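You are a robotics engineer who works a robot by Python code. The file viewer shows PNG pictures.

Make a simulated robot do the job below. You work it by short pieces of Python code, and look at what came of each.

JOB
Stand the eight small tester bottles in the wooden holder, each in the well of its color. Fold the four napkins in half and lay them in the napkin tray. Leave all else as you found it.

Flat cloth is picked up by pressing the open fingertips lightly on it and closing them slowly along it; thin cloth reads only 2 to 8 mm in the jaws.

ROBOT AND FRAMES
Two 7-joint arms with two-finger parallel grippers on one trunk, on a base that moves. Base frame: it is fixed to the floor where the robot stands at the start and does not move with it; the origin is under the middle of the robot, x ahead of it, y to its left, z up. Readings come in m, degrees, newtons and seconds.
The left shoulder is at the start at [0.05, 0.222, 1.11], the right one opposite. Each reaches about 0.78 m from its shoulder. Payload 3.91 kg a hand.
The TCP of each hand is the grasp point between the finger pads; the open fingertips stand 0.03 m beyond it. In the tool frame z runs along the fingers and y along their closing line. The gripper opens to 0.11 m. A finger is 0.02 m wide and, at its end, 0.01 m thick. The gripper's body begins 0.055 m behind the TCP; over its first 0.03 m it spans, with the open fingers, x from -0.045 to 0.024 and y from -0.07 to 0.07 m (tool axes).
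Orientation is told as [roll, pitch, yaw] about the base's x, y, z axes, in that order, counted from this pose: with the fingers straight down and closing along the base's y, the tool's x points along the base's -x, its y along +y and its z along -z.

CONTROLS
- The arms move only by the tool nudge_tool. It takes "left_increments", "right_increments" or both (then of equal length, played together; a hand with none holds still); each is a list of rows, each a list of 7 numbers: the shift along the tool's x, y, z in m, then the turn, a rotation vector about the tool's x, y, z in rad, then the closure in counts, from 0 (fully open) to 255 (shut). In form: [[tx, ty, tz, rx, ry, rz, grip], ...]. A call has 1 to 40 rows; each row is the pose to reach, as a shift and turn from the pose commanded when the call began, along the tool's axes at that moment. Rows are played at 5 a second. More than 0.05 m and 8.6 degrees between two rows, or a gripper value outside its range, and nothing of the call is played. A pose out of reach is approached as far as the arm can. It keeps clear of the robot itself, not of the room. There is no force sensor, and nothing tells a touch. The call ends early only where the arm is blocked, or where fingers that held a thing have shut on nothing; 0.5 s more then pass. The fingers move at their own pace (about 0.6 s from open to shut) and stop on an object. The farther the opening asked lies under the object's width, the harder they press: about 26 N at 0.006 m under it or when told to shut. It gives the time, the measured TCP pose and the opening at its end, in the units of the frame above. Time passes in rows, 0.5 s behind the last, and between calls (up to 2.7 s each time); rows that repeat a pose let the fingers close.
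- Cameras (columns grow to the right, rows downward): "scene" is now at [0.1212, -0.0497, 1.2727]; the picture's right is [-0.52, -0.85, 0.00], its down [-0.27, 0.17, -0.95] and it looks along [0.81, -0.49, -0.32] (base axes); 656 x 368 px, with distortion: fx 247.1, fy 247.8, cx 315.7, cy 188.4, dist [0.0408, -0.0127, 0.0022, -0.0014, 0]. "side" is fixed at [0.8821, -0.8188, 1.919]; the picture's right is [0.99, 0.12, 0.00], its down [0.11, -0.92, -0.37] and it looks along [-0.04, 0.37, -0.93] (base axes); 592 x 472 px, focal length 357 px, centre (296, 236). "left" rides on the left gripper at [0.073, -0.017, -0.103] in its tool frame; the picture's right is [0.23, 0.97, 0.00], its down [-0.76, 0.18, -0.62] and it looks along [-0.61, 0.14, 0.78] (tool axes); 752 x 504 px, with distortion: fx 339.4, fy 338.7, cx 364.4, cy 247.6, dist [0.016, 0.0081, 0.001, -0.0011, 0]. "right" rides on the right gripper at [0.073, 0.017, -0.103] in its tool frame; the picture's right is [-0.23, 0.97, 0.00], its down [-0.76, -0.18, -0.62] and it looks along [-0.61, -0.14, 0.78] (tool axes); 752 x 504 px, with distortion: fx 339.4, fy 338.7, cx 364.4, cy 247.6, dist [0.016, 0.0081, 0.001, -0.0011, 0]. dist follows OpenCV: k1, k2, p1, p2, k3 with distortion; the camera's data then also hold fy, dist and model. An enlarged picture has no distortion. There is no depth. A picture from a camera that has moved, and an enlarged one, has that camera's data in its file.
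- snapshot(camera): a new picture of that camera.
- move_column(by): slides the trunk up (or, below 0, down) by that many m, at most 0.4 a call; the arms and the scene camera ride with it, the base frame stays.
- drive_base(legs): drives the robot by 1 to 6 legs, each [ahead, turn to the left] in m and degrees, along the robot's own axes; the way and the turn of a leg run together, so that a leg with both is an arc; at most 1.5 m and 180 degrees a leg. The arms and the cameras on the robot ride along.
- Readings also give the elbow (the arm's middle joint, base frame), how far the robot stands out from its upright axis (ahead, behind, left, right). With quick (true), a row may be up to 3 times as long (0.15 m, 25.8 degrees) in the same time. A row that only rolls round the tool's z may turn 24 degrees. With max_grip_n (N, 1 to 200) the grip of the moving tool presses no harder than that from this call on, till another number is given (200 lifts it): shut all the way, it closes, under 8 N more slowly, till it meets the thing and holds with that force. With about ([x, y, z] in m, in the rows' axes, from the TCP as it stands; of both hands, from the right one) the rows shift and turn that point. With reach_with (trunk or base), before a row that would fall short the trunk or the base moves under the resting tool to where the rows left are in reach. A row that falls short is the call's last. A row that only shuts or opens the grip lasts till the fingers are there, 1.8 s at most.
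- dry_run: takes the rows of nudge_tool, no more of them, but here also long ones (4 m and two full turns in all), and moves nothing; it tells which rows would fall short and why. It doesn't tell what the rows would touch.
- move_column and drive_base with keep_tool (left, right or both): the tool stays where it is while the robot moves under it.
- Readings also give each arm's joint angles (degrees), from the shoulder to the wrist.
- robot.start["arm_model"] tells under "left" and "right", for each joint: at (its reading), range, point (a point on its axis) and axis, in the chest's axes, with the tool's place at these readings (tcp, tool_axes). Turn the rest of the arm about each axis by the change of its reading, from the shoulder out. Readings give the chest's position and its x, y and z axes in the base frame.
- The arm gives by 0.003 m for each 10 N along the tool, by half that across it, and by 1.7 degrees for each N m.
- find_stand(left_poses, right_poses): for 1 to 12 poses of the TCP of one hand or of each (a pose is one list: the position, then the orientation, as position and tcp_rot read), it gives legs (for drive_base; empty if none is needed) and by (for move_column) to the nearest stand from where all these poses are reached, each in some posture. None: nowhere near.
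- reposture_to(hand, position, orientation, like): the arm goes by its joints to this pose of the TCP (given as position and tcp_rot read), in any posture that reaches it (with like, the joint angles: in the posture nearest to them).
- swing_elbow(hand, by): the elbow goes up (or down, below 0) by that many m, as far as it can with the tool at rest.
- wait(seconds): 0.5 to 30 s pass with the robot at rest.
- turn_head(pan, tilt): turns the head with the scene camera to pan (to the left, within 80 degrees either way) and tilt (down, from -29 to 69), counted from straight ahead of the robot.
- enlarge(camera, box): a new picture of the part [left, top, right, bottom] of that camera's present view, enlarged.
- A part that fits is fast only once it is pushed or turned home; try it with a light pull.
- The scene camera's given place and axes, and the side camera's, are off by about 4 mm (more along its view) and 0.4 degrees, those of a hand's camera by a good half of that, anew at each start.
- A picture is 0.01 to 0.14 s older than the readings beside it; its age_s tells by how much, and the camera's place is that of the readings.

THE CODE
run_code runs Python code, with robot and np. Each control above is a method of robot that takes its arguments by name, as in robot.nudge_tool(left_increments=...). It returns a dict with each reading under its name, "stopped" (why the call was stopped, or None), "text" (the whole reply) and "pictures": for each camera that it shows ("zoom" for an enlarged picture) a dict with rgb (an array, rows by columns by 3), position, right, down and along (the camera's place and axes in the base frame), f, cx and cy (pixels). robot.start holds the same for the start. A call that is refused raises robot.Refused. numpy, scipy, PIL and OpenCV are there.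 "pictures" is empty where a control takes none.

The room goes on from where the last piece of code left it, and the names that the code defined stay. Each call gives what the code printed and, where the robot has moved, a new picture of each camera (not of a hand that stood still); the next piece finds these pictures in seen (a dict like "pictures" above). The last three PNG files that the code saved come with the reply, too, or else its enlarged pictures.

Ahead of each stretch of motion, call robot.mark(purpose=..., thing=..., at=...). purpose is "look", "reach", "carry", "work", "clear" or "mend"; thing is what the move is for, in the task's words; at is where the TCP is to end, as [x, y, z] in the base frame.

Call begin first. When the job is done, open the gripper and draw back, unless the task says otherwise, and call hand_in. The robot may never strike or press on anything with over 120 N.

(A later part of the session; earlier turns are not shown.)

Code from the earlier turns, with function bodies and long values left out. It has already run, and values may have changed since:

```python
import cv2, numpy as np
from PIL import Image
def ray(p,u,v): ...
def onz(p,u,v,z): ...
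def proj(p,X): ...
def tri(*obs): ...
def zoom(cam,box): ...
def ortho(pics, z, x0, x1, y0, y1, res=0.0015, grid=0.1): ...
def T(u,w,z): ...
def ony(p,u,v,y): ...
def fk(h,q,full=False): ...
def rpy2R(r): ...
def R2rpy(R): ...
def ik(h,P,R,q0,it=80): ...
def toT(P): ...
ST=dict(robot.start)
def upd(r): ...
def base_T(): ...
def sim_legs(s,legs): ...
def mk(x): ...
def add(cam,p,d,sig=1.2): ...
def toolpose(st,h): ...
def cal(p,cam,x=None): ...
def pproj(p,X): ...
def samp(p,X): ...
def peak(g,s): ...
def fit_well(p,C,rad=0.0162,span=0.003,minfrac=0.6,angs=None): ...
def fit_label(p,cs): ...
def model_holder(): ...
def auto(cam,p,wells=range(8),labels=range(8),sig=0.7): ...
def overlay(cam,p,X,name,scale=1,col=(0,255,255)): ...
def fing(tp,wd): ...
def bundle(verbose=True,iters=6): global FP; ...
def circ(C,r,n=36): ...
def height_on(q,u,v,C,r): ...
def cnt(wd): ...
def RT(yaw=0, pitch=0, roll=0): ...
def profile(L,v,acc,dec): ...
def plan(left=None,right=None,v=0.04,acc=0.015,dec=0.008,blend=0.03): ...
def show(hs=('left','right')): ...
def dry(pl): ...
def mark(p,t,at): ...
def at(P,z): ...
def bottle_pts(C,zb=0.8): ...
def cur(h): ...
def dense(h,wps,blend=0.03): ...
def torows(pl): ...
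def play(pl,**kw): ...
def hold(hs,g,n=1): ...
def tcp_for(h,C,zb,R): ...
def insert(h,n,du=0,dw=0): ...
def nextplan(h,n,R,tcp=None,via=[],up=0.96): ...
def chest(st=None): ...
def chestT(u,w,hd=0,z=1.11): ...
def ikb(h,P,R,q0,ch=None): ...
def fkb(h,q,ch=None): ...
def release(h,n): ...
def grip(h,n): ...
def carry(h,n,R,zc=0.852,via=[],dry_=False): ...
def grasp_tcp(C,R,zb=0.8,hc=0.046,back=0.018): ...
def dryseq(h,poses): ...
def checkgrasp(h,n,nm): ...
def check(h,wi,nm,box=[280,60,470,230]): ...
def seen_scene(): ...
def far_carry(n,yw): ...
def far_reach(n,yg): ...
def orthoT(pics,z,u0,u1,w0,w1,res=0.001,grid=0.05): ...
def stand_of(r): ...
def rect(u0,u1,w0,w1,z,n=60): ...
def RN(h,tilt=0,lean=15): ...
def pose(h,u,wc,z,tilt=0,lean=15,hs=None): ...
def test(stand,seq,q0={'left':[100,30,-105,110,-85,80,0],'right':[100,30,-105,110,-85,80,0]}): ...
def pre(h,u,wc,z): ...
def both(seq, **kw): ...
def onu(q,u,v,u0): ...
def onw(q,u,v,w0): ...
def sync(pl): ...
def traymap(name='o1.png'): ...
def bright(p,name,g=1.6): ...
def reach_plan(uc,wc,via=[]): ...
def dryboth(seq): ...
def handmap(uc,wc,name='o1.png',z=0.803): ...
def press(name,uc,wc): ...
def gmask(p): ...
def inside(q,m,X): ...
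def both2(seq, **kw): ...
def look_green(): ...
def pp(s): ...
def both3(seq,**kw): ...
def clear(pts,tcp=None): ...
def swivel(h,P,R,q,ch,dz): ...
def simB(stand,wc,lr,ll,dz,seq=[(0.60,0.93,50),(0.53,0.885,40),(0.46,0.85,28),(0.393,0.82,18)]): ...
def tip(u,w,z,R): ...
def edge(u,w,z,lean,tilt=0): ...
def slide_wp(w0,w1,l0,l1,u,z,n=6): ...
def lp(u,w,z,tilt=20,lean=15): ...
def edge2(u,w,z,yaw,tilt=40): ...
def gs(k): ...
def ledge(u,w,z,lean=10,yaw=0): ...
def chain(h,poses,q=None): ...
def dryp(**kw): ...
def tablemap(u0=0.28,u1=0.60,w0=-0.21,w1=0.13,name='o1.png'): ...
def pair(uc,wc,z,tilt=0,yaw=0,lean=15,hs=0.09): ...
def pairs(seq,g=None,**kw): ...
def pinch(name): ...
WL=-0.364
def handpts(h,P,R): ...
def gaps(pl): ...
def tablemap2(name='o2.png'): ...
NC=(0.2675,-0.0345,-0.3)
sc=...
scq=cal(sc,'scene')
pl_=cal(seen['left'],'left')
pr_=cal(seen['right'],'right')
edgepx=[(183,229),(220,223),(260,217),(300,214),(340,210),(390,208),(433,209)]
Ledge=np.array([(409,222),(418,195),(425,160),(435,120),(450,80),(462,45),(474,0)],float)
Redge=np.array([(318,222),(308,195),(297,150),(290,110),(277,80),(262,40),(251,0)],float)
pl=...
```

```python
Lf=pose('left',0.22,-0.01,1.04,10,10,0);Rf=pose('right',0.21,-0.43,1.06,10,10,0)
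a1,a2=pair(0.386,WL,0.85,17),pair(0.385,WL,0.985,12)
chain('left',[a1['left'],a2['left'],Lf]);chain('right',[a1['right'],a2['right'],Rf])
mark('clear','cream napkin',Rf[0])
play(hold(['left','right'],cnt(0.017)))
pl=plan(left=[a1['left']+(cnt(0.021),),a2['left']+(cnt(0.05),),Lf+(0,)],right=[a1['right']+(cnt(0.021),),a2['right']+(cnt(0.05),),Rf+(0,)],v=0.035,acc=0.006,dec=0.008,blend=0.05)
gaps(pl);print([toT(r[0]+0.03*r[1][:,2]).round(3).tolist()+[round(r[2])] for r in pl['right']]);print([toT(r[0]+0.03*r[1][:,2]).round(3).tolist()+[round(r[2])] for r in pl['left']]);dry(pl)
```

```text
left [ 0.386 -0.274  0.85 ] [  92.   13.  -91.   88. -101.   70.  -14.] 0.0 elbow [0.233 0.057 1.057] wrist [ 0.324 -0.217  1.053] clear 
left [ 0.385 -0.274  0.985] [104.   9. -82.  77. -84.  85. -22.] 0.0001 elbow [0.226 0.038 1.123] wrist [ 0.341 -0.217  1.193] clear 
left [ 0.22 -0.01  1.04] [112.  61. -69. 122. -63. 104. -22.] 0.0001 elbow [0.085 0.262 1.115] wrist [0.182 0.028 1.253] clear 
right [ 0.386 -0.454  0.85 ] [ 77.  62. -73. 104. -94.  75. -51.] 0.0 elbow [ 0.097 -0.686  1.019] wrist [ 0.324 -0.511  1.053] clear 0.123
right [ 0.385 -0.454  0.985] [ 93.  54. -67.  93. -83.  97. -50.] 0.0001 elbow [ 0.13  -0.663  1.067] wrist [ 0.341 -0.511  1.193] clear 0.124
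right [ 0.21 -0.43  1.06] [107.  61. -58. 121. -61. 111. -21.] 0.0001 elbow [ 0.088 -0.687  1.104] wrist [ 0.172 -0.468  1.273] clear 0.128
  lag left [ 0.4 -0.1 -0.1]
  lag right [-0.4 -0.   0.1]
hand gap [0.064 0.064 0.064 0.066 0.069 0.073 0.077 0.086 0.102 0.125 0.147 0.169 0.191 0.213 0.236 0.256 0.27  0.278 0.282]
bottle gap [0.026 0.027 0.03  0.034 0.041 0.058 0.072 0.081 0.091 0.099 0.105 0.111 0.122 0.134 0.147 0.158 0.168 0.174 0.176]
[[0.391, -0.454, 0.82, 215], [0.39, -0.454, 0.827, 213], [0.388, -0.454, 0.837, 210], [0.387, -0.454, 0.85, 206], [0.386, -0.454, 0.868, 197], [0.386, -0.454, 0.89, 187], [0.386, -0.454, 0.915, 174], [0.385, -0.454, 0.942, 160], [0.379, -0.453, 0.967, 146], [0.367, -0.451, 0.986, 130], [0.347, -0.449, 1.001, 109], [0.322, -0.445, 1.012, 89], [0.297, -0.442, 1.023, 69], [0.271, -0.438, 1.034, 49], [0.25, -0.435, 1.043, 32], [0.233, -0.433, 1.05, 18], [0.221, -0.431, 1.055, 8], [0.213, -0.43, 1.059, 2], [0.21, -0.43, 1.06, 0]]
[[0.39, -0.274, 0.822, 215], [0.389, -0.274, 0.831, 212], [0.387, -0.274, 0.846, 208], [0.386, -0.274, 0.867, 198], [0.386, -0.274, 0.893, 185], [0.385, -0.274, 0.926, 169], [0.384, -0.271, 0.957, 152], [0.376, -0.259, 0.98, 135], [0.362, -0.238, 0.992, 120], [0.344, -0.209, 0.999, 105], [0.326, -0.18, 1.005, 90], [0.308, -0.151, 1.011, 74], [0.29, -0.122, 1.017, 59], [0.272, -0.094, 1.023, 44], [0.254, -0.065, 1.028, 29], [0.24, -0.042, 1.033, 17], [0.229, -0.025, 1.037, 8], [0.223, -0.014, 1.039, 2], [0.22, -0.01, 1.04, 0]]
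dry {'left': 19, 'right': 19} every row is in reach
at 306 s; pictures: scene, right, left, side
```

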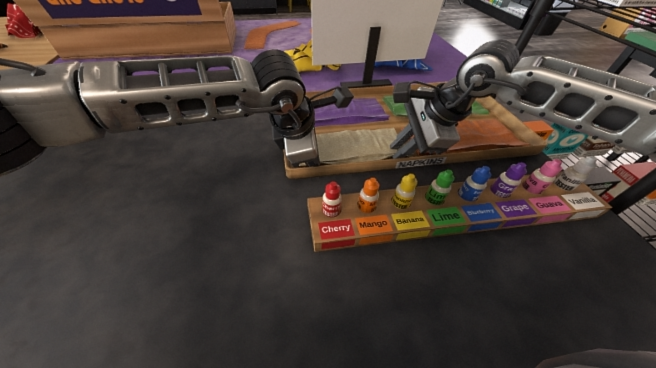

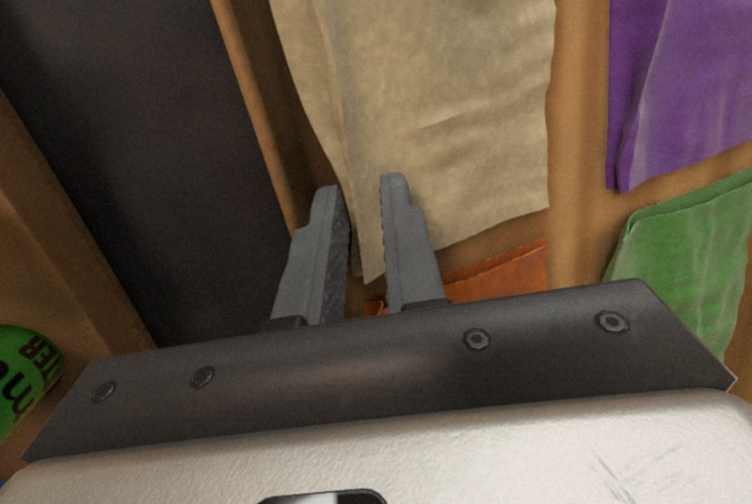

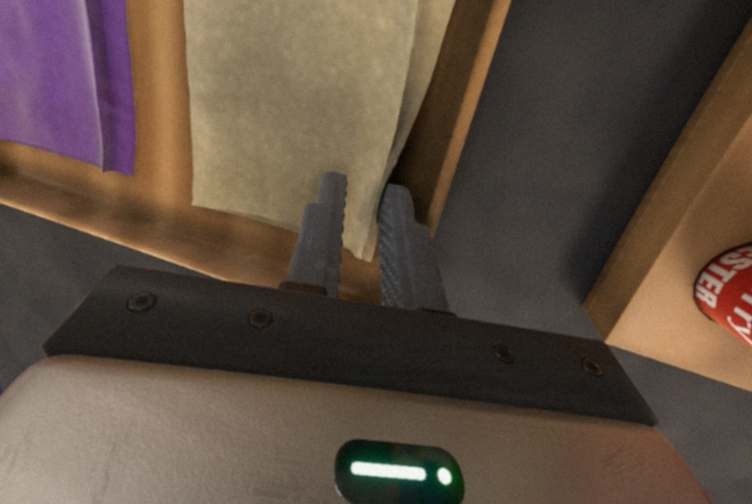

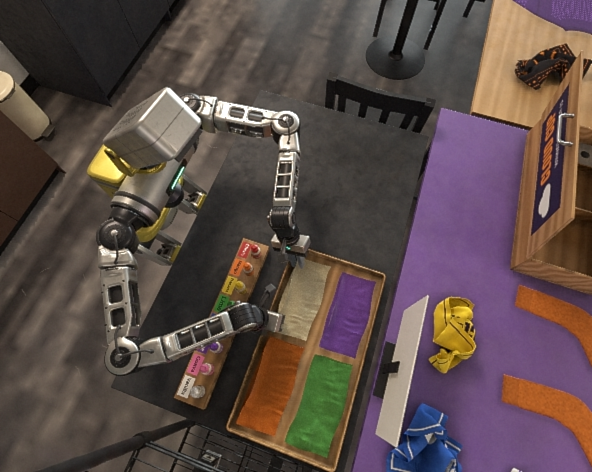

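```python
a1b=pair(0.385,WL,0.885,15)
play(plan(**{h:[a1[h]+(cnt(0.021),),a1b[h]+(cnt(0.03),)] for h in('left','right')},v=0.025,acc=0.005,dec=0.012,blend=0.02))
bright(zoom('scene',[250,70,450,190]),'o2.png',1.5)
```

```text
lag left [ 0.1  0.1 -0.4]
  lag right [-0.6  0.6  0. ]
at 309 s; pictures: scene, right, left, side, o2.png
```

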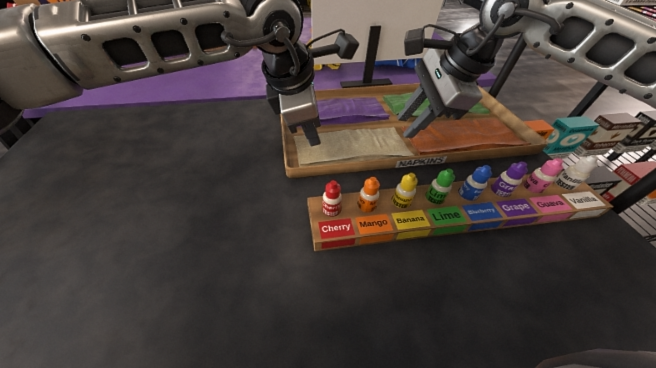

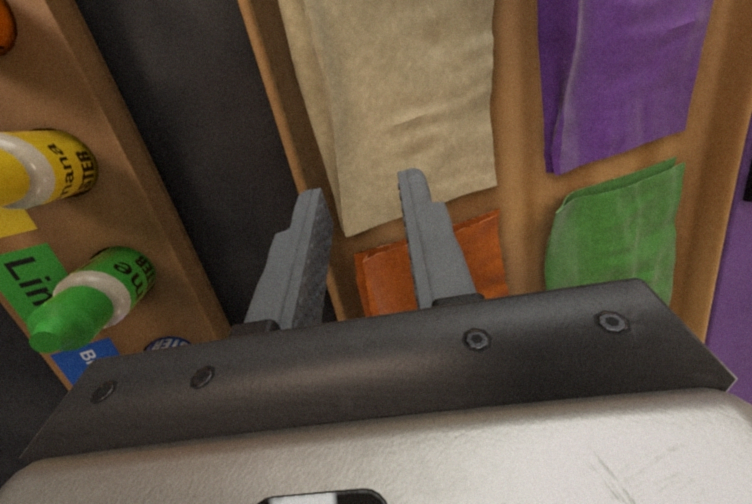

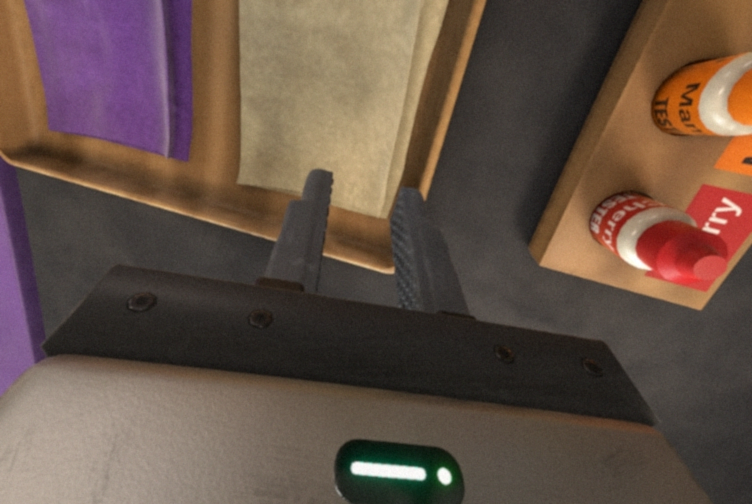

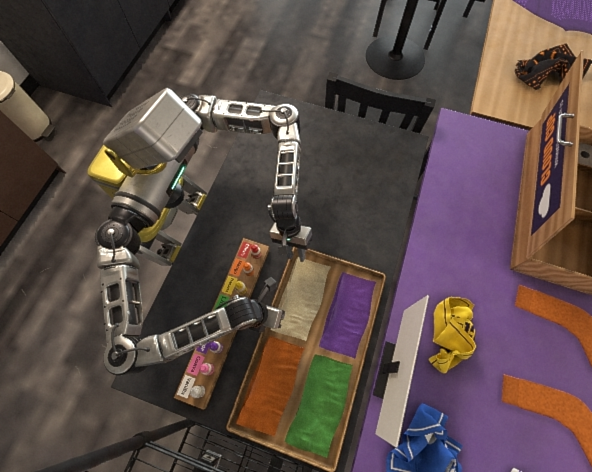

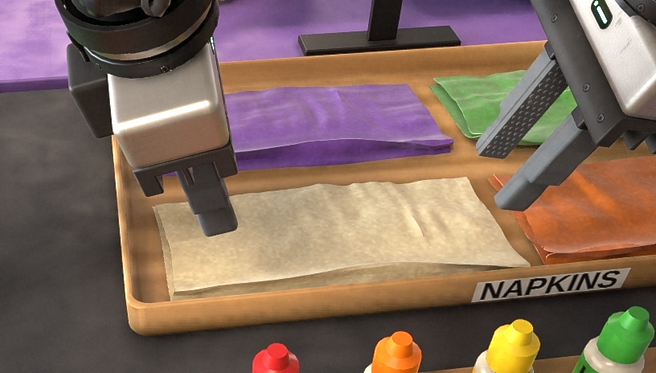

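```python
Rf=pose('right',0.24,-0.43,1.06,18,10,0);Lf=pose('left',0.24,-0.03,1.04,15,10,0)
mark('clear','cream napkin',Rf[0])
pl=plan(left=[a2['left']+(cnt(0.06),),Lf+(0,)],right=[a2['right']+(cnt(0.06),),Rf+(0,)],v=0.038,acc=0.012,dec=0.008,blend=0.05)
gaps(pl);dry(pl);play(pl);show()
traymap('o1.png');bright(zoom('scene',[290,140,620,260]),'o2.png',1.5);bright(zoom('scene',[270,70,560,190]),'o3.png',1.5)
```

```text
hand gap [0.064 0.065 0.068 0.077 0.093 0.117 0.141 0.165 0.19  0.215 0.235 0.249 0.258 0.261]
bottle gap [0.059 0.069 0.072 0.082 0.093 0.102 0.108 0.116 0.127 0.137 0.145 0.152 0.157 0.159]
dry {'left': 14, 'right': 14} every row is in reach
  lag left [-0.3 -0.3 -0. ]
  lag right [-0.2 -0.1 -0.3]
left T [ 0.2321 -0.0251  1.0685] rpyT [-15.4   9.8  87.2] w 0.11 q [110.7, 57.3, -68.3, 122.6, -68.7, 100.6, -20.3] elbow [0.1   0.252 1.118]
right T [ 0.2306 -0.4353  1.0878] rpyT [ 18.4   9.7 -86.8] w 0.1093 q [106.3, 62.6, -58.6, 121.8, -69.2, 106.3, -25.4] elbow [ 0.085 -0.689  1.101]
t 311.7 base [-0.1098 -0.2108  0.4   ] chest z 1.0486 stopped None
at 312 s; pictures: scene, right, left, side, o1.png, o2.png, o3.png
```

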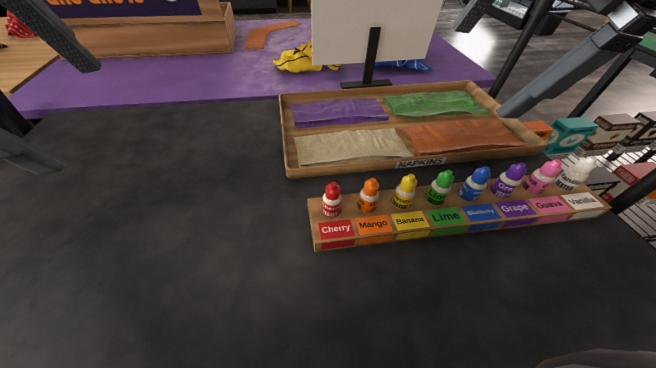

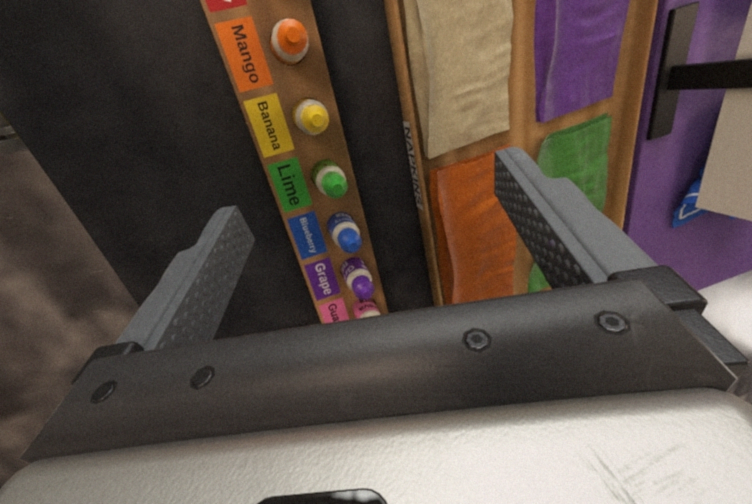

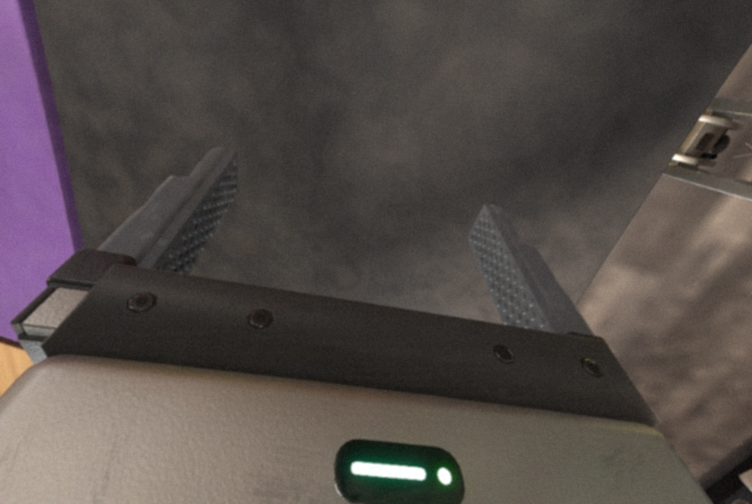

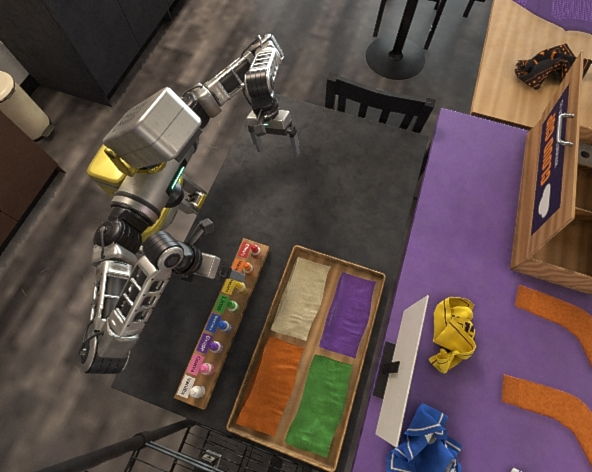

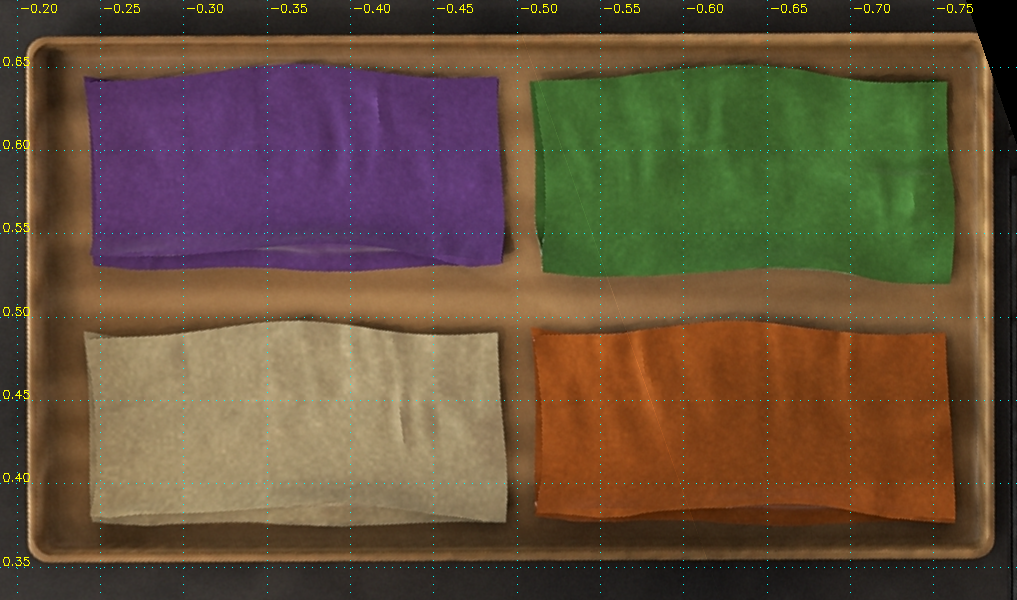

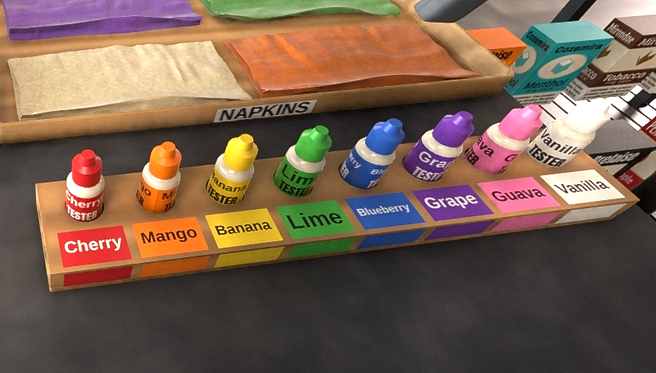

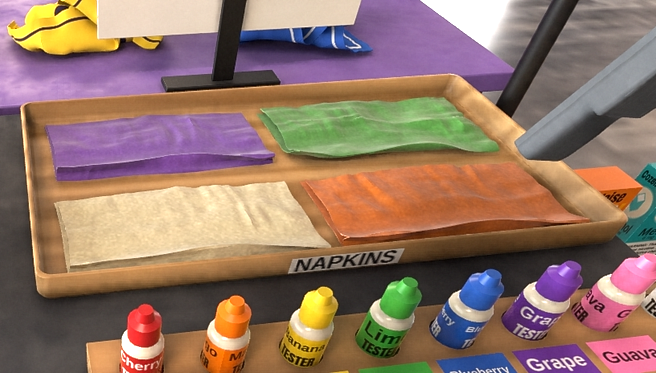

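```python
s0=robot.start['pictures']['side']['rgb'];s1=robot.snapshot(camera='side')['pictures']['side']['rgb']
d=cv2.GaussianBlur(np.abs(s0.astype(float)-s1).max(2),(3,3),0)
Image.fromarray(np.concatenate([s0,s1,np.repeat(np.clip(d*4,0,255).astype(np.uint8)[...,None],3,2)],1)).save('o1.png')
X=[T(0.25,w,0.891) for w in np.linspace(-0.283,-0.723,8)]
z=zoom('side',[165,230,285,415]);overlay('side',z,X,'o2.png',2)
```

```text
at 312 s; pictures: o1.png, o2.png
```

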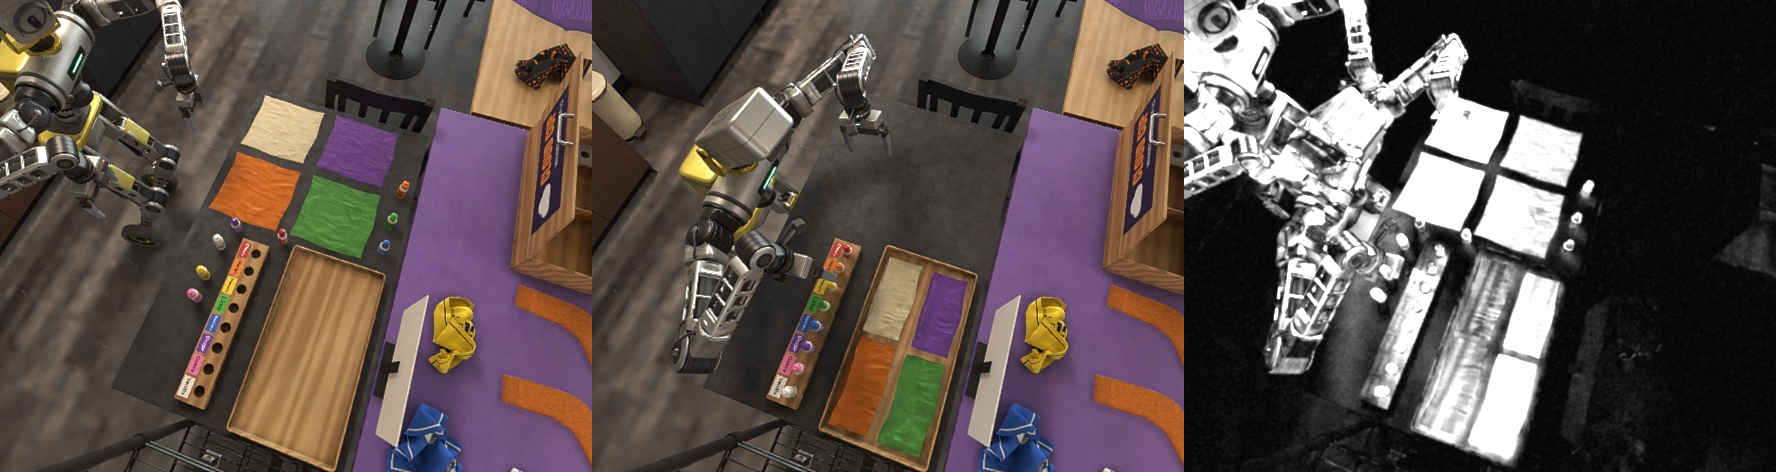

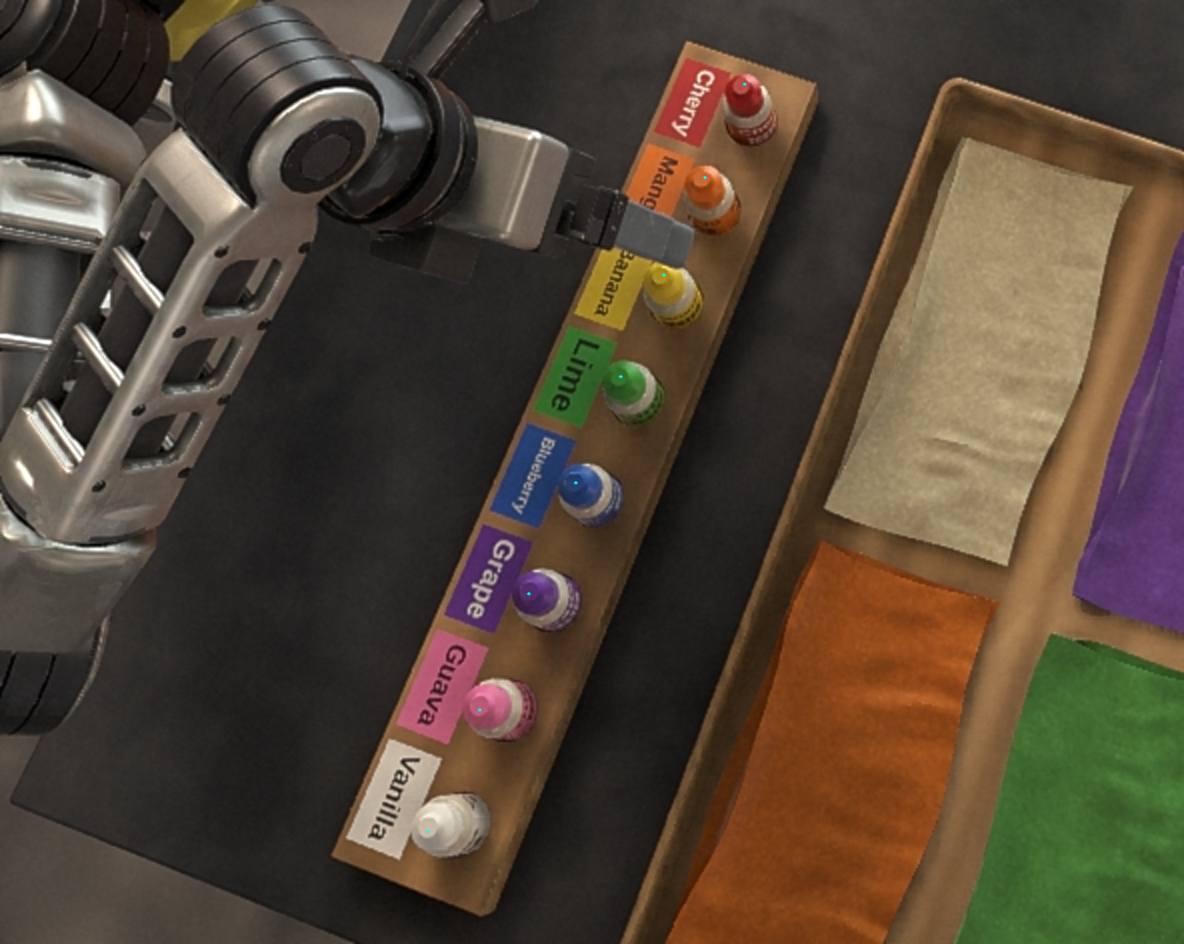

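Request:
hand_in()

```text
Handed in.
```

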